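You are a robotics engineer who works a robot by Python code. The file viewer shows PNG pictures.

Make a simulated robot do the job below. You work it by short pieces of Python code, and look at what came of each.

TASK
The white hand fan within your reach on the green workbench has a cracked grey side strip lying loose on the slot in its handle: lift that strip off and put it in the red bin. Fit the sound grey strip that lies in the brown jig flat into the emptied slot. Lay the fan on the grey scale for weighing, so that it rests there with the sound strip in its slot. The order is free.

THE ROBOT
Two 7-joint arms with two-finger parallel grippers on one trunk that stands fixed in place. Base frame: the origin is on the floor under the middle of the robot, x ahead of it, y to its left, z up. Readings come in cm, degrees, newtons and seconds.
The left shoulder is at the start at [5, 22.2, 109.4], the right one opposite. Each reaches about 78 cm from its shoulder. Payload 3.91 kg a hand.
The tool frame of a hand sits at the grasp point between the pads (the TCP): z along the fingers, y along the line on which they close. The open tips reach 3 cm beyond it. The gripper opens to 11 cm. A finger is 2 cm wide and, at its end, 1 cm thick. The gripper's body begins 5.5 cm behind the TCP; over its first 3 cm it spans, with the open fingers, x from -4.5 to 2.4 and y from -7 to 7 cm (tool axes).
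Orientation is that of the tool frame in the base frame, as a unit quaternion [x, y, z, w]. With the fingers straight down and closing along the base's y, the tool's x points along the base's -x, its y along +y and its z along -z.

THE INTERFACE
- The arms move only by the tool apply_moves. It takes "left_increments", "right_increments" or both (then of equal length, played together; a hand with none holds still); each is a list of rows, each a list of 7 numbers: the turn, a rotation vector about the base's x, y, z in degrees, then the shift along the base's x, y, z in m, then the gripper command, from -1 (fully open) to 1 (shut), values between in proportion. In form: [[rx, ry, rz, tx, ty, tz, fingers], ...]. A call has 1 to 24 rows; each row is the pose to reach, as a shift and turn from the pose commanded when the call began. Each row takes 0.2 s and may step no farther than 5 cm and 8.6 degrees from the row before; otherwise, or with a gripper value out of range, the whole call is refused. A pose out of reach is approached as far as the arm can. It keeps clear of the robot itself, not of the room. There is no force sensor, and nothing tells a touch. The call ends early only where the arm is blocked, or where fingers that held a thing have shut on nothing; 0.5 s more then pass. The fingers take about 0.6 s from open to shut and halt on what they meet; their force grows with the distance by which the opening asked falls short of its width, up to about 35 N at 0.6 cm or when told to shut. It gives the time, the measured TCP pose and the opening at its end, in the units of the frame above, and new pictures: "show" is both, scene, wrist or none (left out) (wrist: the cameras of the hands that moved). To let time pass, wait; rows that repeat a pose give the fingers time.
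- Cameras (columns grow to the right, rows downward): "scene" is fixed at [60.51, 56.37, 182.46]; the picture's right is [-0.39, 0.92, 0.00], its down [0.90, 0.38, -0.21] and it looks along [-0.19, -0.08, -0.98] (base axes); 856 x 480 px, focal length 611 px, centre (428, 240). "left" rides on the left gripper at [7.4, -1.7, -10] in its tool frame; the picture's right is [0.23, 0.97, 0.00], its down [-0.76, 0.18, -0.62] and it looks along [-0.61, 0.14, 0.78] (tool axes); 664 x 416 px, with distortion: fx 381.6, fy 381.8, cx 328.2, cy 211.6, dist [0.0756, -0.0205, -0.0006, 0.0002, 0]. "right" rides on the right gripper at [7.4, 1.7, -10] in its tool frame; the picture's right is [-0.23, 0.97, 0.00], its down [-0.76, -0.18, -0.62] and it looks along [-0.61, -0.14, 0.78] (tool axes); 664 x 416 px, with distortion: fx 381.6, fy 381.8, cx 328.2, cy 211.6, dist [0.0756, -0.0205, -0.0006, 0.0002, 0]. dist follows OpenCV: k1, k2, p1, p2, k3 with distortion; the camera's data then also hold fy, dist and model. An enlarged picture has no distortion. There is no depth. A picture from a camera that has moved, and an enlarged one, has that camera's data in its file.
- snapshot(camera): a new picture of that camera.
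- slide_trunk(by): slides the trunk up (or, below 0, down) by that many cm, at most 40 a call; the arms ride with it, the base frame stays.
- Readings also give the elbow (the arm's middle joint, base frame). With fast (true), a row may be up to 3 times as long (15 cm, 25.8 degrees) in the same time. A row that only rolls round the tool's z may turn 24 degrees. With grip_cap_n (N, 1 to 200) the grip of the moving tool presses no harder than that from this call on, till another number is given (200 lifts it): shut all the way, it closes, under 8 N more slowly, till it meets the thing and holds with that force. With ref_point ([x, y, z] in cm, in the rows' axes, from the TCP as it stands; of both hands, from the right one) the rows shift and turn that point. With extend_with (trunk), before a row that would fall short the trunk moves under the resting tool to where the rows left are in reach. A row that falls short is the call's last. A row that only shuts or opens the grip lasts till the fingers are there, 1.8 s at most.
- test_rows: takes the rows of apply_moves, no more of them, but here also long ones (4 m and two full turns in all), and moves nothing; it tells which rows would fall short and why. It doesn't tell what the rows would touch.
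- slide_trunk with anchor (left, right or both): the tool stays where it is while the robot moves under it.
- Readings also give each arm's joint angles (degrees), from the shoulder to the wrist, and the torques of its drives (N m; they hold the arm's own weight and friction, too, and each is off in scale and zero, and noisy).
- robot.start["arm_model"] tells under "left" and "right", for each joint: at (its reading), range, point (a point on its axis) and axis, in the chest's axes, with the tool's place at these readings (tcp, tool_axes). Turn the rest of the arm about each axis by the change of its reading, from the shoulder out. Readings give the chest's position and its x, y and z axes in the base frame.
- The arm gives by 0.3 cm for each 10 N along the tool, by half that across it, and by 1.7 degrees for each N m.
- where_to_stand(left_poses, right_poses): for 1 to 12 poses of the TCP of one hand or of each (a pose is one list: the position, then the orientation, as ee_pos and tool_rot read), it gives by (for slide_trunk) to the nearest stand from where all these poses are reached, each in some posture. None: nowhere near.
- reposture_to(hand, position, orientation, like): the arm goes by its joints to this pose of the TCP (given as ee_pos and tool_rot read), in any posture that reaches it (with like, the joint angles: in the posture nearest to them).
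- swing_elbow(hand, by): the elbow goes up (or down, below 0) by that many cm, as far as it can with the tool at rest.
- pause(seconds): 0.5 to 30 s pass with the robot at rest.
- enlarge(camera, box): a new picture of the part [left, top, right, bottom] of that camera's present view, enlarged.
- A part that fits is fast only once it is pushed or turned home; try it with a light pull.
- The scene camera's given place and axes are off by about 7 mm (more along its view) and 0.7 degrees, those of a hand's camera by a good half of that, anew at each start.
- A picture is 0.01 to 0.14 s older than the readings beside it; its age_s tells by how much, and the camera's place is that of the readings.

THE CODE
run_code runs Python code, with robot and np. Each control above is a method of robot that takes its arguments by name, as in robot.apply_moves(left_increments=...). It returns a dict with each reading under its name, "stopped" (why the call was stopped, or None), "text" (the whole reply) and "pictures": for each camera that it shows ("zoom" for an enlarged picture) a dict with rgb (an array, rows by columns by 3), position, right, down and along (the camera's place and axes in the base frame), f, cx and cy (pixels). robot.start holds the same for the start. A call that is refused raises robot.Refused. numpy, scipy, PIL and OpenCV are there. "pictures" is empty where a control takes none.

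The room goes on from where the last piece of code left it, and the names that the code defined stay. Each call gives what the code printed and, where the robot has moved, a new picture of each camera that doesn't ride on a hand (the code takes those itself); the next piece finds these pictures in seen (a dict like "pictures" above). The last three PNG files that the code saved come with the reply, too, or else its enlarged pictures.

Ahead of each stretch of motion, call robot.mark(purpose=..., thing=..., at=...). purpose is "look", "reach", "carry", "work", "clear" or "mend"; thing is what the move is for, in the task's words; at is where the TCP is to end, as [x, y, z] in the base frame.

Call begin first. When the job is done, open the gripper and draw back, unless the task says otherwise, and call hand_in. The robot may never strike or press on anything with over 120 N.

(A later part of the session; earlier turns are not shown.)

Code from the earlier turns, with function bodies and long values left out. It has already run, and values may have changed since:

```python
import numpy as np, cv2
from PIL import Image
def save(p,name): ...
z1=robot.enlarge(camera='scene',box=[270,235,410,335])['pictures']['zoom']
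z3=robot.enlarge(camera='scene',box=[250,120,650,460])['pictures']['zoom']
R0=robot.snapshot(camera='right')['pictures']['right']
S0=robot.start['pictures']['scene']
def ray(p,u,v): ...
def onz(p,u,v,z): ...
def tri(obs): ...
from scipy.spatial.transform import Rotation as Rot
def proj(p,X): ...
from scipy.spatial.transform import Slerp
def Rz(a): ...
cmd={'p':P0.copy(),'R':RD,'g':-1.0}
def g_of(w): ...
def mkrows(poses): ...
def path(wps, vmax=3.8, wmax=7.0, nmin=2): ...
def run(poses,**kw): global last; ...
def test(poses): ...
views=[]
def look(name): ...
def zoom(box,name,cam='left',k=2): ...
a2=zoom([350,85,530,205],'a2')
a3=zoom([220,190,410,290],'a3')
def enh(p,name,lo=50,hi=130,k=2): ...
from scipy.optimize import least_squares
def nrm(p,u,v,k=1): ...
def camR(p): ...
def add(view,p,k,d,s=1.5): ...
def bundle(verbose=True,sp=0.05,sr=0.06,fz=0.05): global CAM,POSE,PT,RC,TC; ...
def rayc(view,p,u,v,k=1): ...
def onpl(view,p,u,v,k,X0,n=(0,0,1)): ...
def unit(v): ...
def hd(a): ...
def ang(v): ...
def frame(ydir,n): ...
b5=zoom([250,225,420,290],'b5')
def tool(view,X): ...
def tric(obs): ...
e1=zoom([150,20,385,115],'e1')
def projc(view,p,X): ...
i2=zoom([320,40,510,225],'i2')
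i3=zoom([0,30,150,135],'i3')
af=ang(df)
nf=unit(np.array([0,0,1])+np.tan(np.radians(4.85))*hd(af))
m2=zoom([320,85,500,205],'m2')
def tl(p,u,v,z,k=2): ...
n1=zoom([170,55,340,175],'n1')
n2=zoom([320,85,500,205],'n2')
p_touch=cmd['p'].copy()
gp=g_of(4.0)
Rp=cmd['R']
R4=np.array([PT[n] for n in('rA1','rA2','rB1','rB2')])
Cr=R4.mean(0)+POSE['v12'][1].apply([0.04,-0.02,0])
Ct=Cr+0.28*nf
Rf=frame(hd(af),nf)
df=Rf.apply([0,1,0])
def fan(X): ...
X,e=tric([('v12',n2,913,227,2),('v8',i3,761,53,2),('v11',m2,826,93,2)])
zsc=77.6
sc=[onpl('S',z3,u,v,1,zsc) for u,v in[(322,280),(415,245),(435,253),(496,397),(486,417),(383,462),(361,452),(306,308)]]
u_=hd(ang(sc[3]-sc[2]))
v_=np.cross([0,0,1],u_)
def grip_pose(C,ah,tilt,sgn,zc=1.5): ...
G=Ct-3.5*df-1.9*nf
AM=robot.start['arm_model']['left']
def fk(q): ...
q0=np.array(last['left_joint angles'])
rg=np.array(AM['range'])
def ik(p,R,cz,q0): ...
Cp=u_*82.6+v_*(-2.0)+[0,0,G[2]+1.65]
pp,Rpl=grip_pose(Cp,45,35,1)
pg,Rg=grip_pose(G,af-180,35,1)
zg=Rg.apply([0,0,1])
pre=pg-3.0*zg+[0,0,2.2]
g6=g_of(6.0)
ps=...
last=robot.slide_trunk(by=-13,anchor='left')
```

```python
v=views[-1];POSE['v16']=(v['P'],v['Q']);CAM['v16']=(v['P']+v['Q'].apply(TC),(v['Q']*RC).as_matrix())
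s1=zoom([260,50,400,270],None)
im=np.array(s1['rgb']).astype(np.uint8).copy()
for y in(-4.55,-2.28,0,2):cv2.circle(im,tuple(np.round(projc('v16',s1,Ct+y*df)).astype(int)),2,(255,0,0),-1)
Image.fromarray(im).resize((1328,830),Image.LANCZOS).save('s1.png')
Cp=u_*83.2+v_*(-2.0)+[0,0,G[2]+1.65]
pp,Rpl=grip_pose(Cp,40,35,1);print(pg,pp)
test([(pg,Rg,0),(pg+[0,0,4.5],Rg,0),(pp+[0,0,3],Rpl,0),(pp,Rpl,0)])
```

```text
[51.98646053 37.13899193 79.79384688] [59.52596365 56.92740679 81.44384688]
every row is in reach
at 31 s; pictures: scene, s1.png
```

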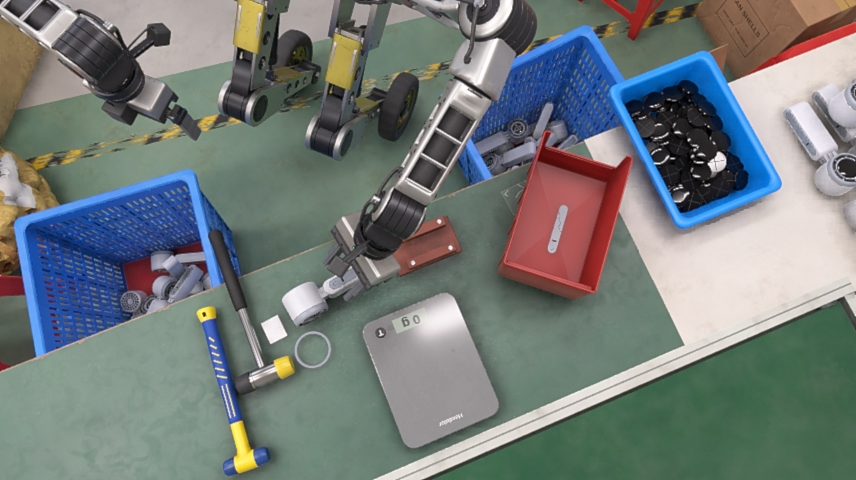

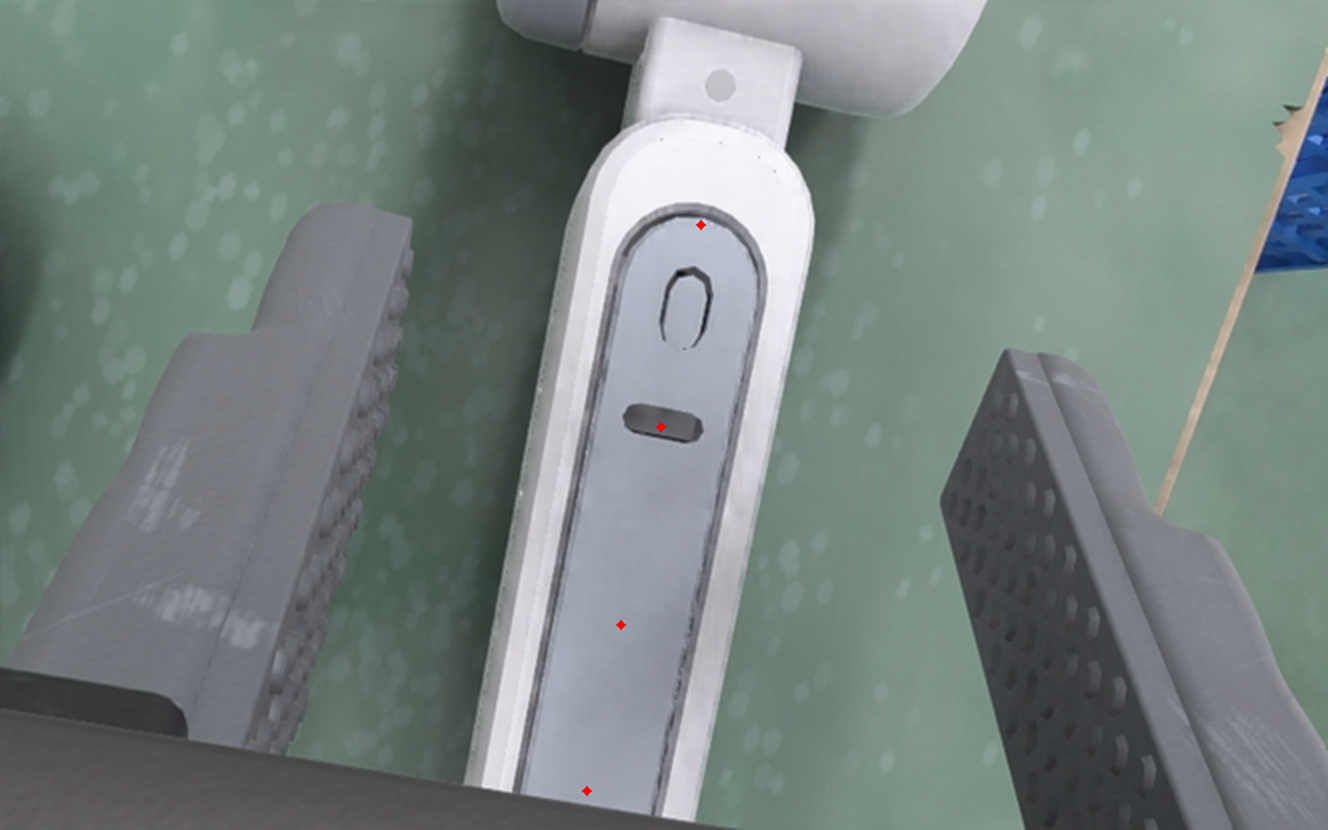

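```python
off=np.array([0,0.08,0.12])
robot.mark(purpose='reach',thing='white hand fan',at=list(map(float,pg)))
ps=path([(pg+off,Rg,g_of(4.6))],vmax=2.0)
run(ps+[(pg+off,Rg,1.0)],grip_cap_n=20)
V17=look('v17')
```

```text
stopped None t 33.4 cmd [51.99 37.22 79.91] pos [52.06, 37.06, 79.84] rot err [-0.01 -0.19 -0.03] w 2.7
 q [-41.0, 122.5, 17.0, 91.7, -38.7, 32.9, -41.3] tq [11.1, 7.01, 4.53, -2.42, 0.21, -0.51, -0.02] chest [-0.01, 0.02, 96.45]
at 33 s; pictures: scene, v17.png
```

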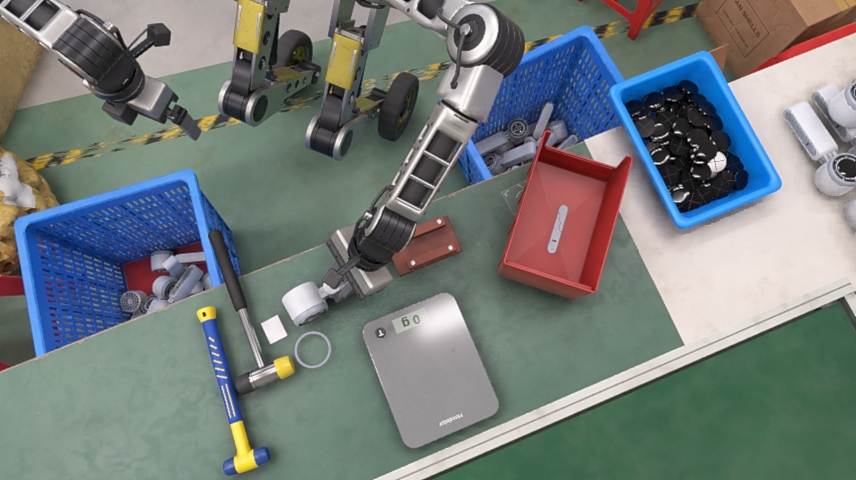

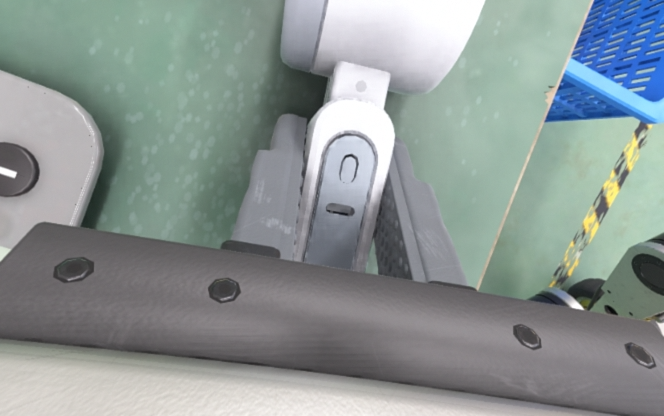

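```python
robot.mark(purpose='carry',thing='white hand fan',at=list(map(float,pp)))
run(path([(pg+off+[0.1,0.3,5.0],Rg,1)],vmax=2.5))
V18=look('v18')
```

```text
stopped None t 34.9 cmd [52.09 37.52 84.91] pos [52.1, 37.27, 84.94] rot err [-0.01  0.07 -0.15] w 2.7
 q [-33.5, 123.5, 16.1, 90.6, -38.2, 39.9, -39.1] tq [11.44, 7.91, 5.4, -3.01, 0.29, -0.65, -0.03] chest [-0.0, 0.02, 96.45]
at 35 s; pictures: scene, v18.png
```

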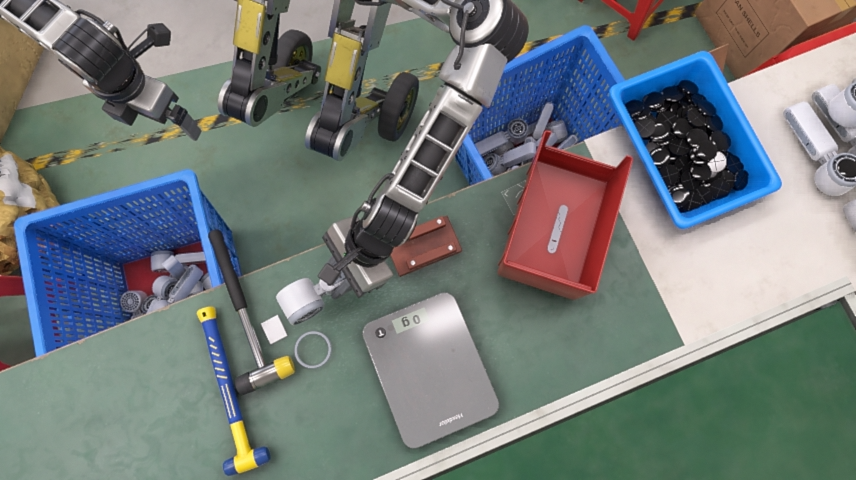

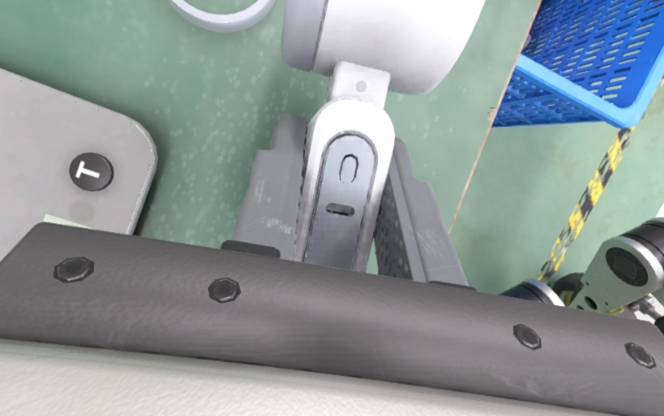

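```python
ps=path([(pp+off+[-0.3,-0.6,3.0],Rpl,1),(pp+off+[0,0,0.7],Rpl,1)],vmax=3.0,wmax=7.0)
ps+=[(pp+off+[0,0,0.25],Rpl,1),(pp+off+[0,0,-0.02],Rpl,1)]
for p,R,g in ps:print(p.round(1),(R*Rg.inv()).as_rotvec(degrees=True).round(0))
t=robot.test_rows(left_increments=mkrows(ps))['text'];print(t)
if 'every row' in t:
    run(ps)
    V19=look('v19');t1=zoom([350,280,520,460],'t1','scene',1)
```

```text
[52.3 38.3 84.9] [0. 0. 2.]
[53.  40.  84.9] [-0. -0.  7.]
[53.8 42.3 84.9] [-0.  0. 13.]
[54.5 44.5 84.9] [-0. -0. 20.]
[55.3 46.5 84.9] [-0. -0. 27.]
[55.9 48.3 84.9] [-0. -0. 34.]
[56.6 50.  84.8] [-0. -0. 40.]
[57.2 51.5 84.8] [-0.  0. 47.]
[57.7 52.9 84.8] [-0. -0. 54.]
[58.2 54.1 84.7] [-0.  0. 61.]
[58.7 55.3 84.7] [-0.  0. 67.]
[59.2 56.2 84.6] [-0. -0. 74.]
[59.4 56.8 83.3] [-0.  0. 75.]
[59.5 57.  82.3] [-0.  0. 75.]
[59.5 57.  81.8] [-0.  0. 75.]
[59.5 57.  81.5] [-0.  0. 75.]
every row is in reach
stopped None t 38.4 cmd [59.53 57.01 81.54] pos [59.66, 56.89, 81.61] rot err [-0.08 -0.24  0.19] w 2.7
 q [-57.6, 140.8, 8.2, 54.8, -52.2, 35.2, 37.5] tq [12.49, 5.16, 1.69, -3.97, 0.04, -0.48, -0.01] chest [-0.03, 0.0, 96.43]
at 38 s; pictures: scene, v19.png, t1.png
```

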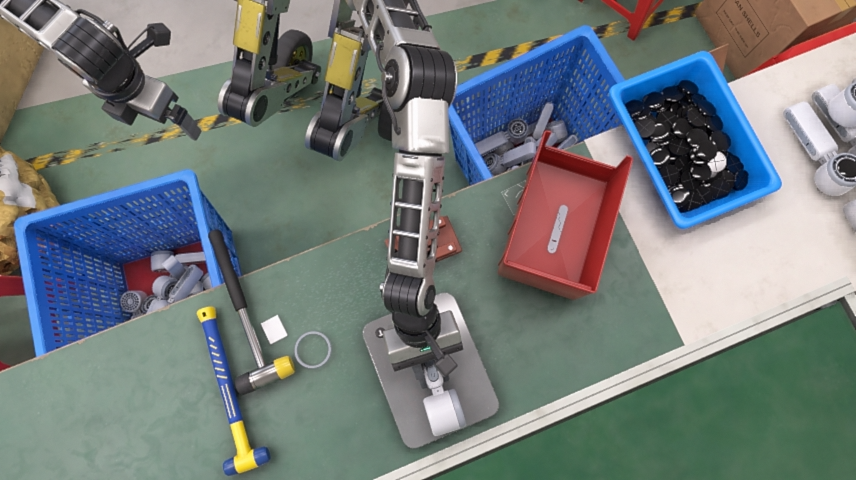

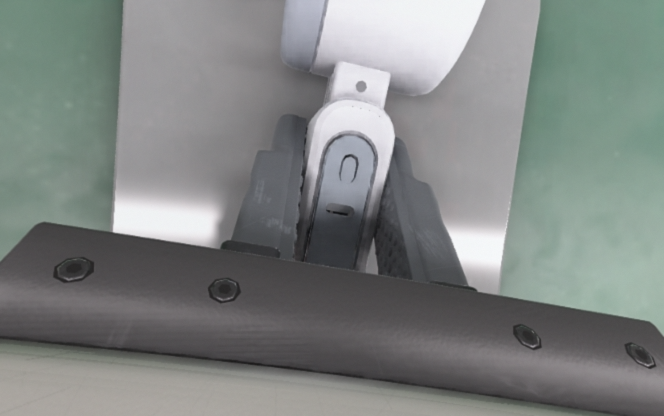

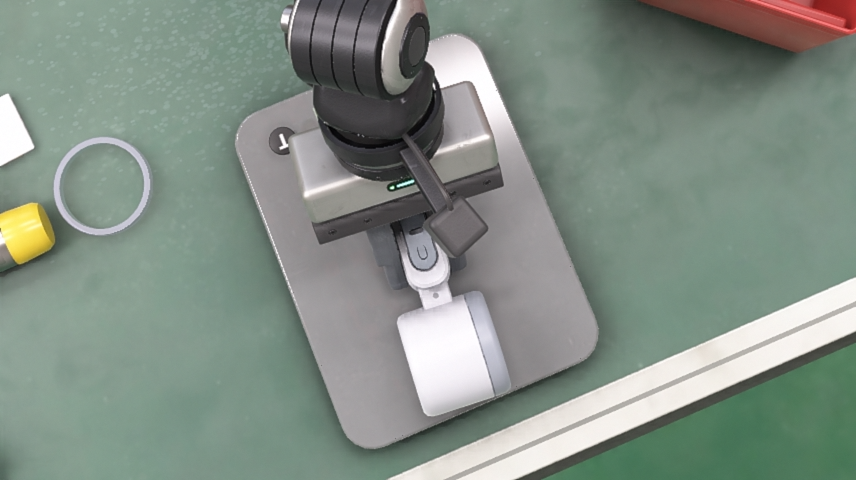

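```python
zp=Rpl.apply([0,0,1]);p0=cmd['p'].copy()
endp=p0+[0,0,13]-13*hd(40)
robot.mark(purpose='clear',thing='white hand fan',at=list(map(float,endp)))
run([(p0,Rpl,g_of(5.5))])
ps=path([(p0-3*zp+[0,0,2.8],Rpl,g_of(7.5)),(endp,Rpl,-1)],vmax=3.5)
t=robot.test_rows(left_increments=mkrows(ps))['text'];print(t)
run(ps)
V20=look('v20');t2=zoom([350,280,520,460],'t2','scene',1);t3=zoom([385,315,465,400],'t3','scene',1)
```

```text
stopped None t 39.0 cmd [59.53 57.01 81.54] pos [59.63, 57.01, 81.45] rot err [-0.06 -0.19  0.05] w 5.5
 q [-57.8, 140.8, 8.1, 54.9, -52.2, 35.0, 37.7] tq [14.86, 4.57, 1.51, -4.57, -0.19, -0.57, 0.02] chest [-0.01, 0.02, 96.42]
every row is in reach
stopped None t 41.1 cmd [49.57 48.65 94.54] pos [49.62, 48.54, 94.3] rot err [ 0.15 -0.12  0.11] w 10.78
 q [-17.1, 133.6, 7.0, 93.0, -79.2, 54.7, 60.6] tq [9.61, 8.47, 3.76, -3.76, -0.44, -0.39, 0.01] chest [-0.0, 0.02, 96.4]
at 41 s; pictures: scene, v20.png, t2.png, t3.png
```

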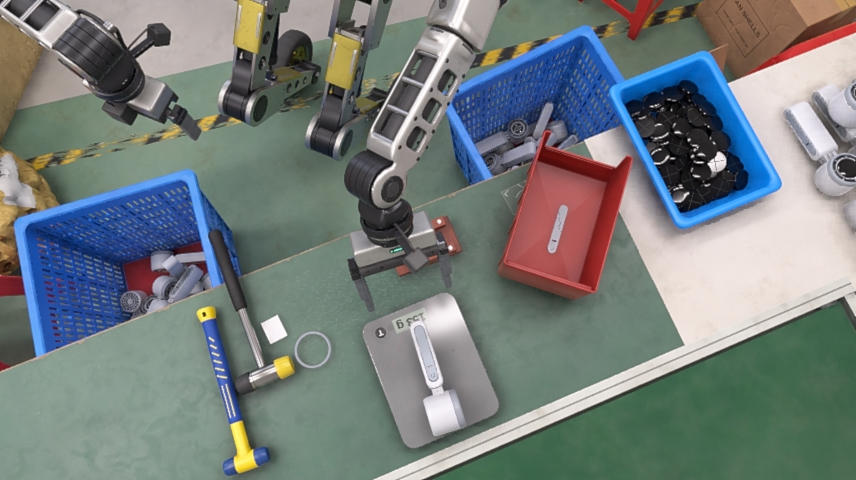

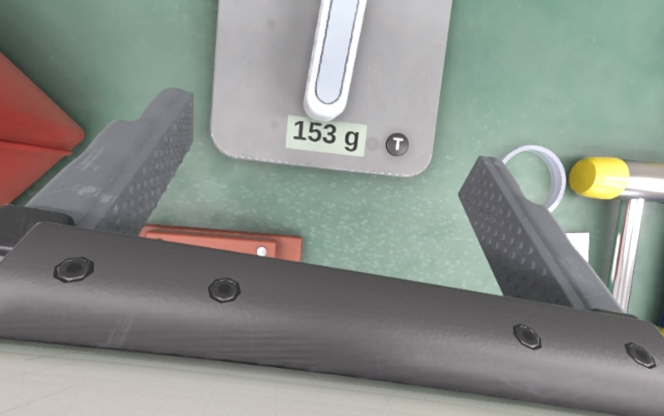

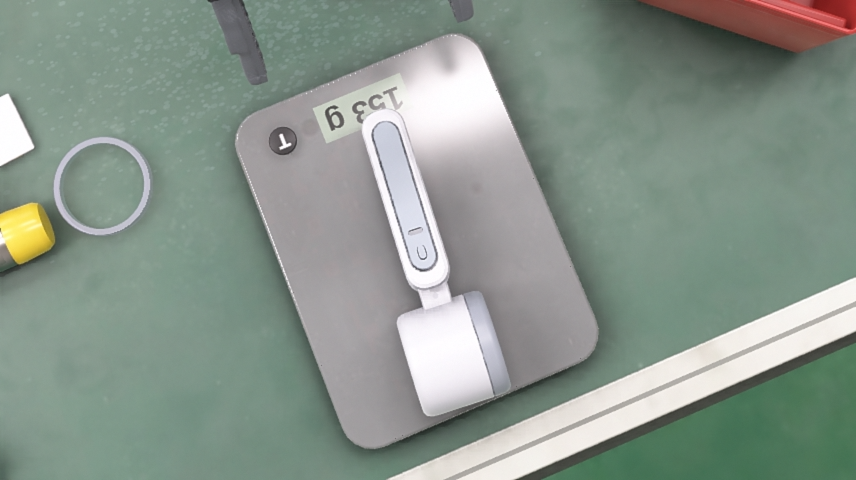

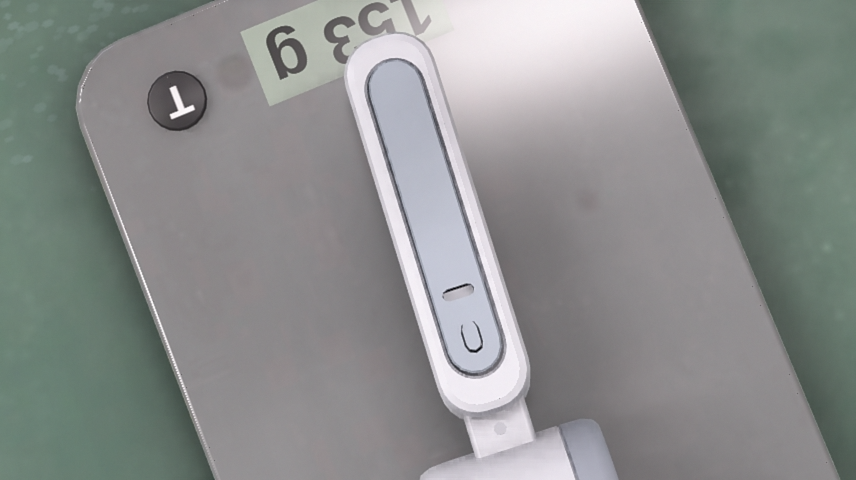

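```python
u1=zoom([480,120,650,310],'u1','scene',1)
u2=zoom([270,0,400,165],'u2')
Sn=robot.snapshot(camera='scene')['pictures']['scene']
d=np.abs(np.array(Sn['rgb']).astype(int)-np.array(S0['rgb']).astype(int)).max(2)
Image.fromarray(np.clip(d*3,0,255).astype(np.uint8)).save('diff.png')
```

```text
at 41 s; pictures: u1.png, u2.png, diff.png
```

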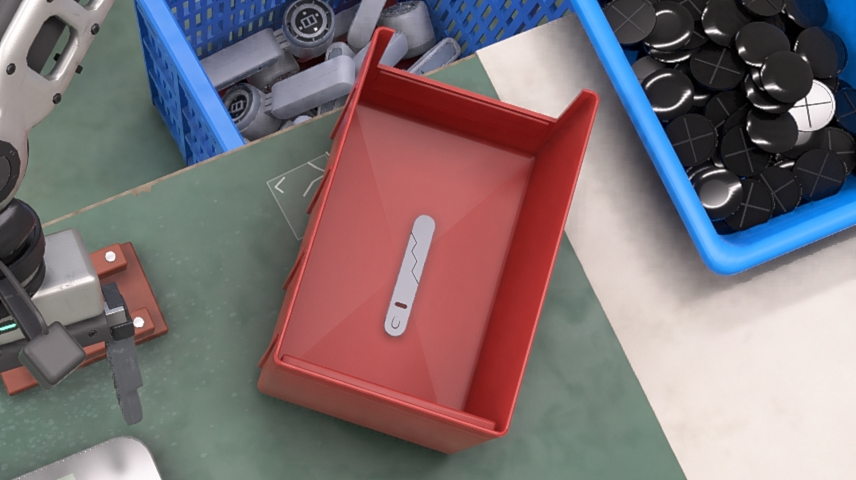

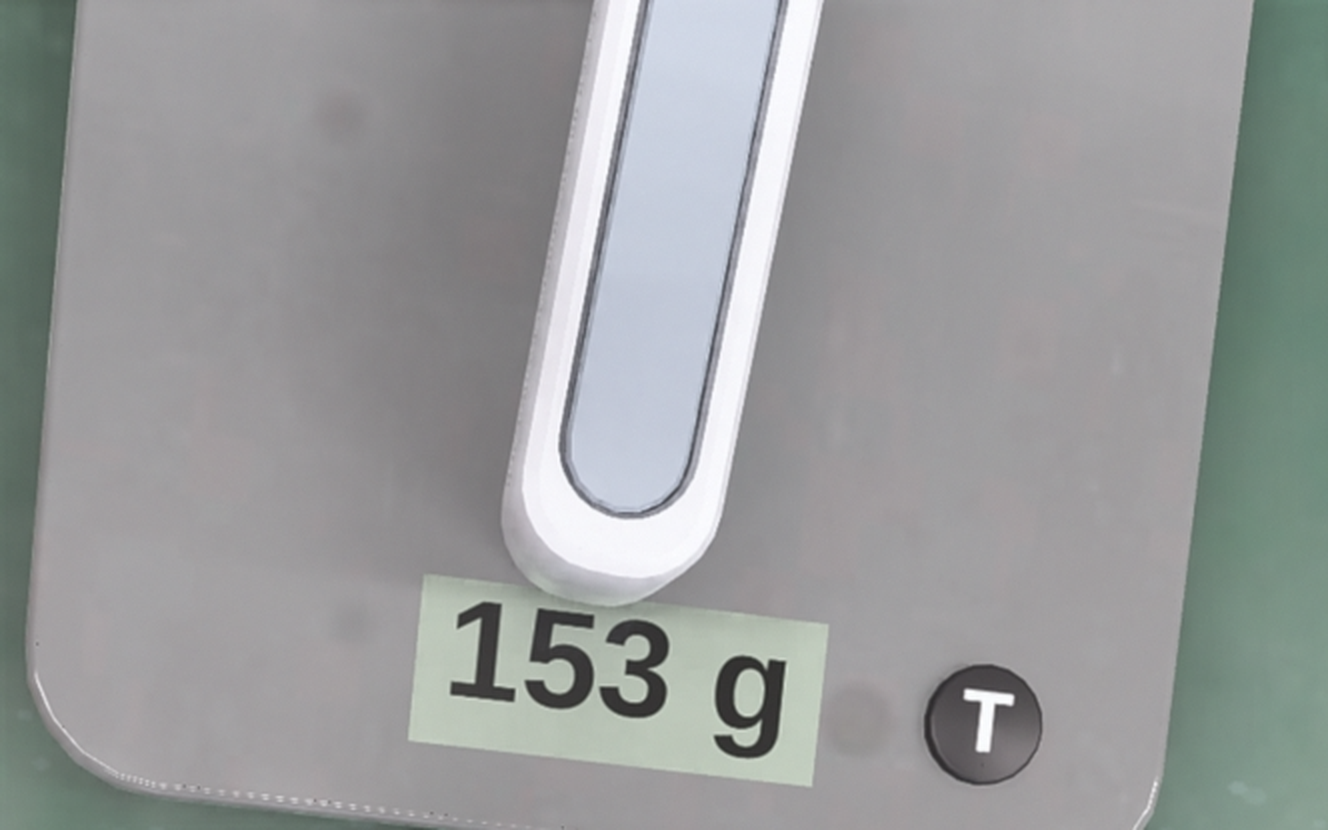

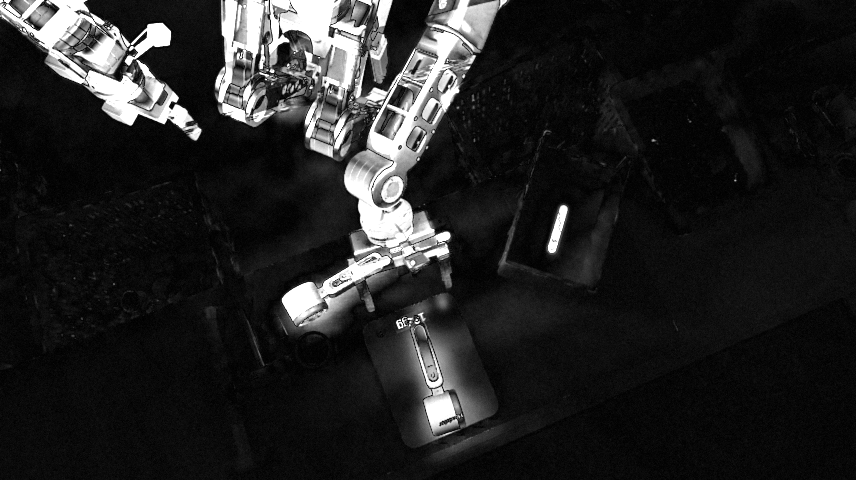

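Request:
hand_in()

```text
Handed in.
```

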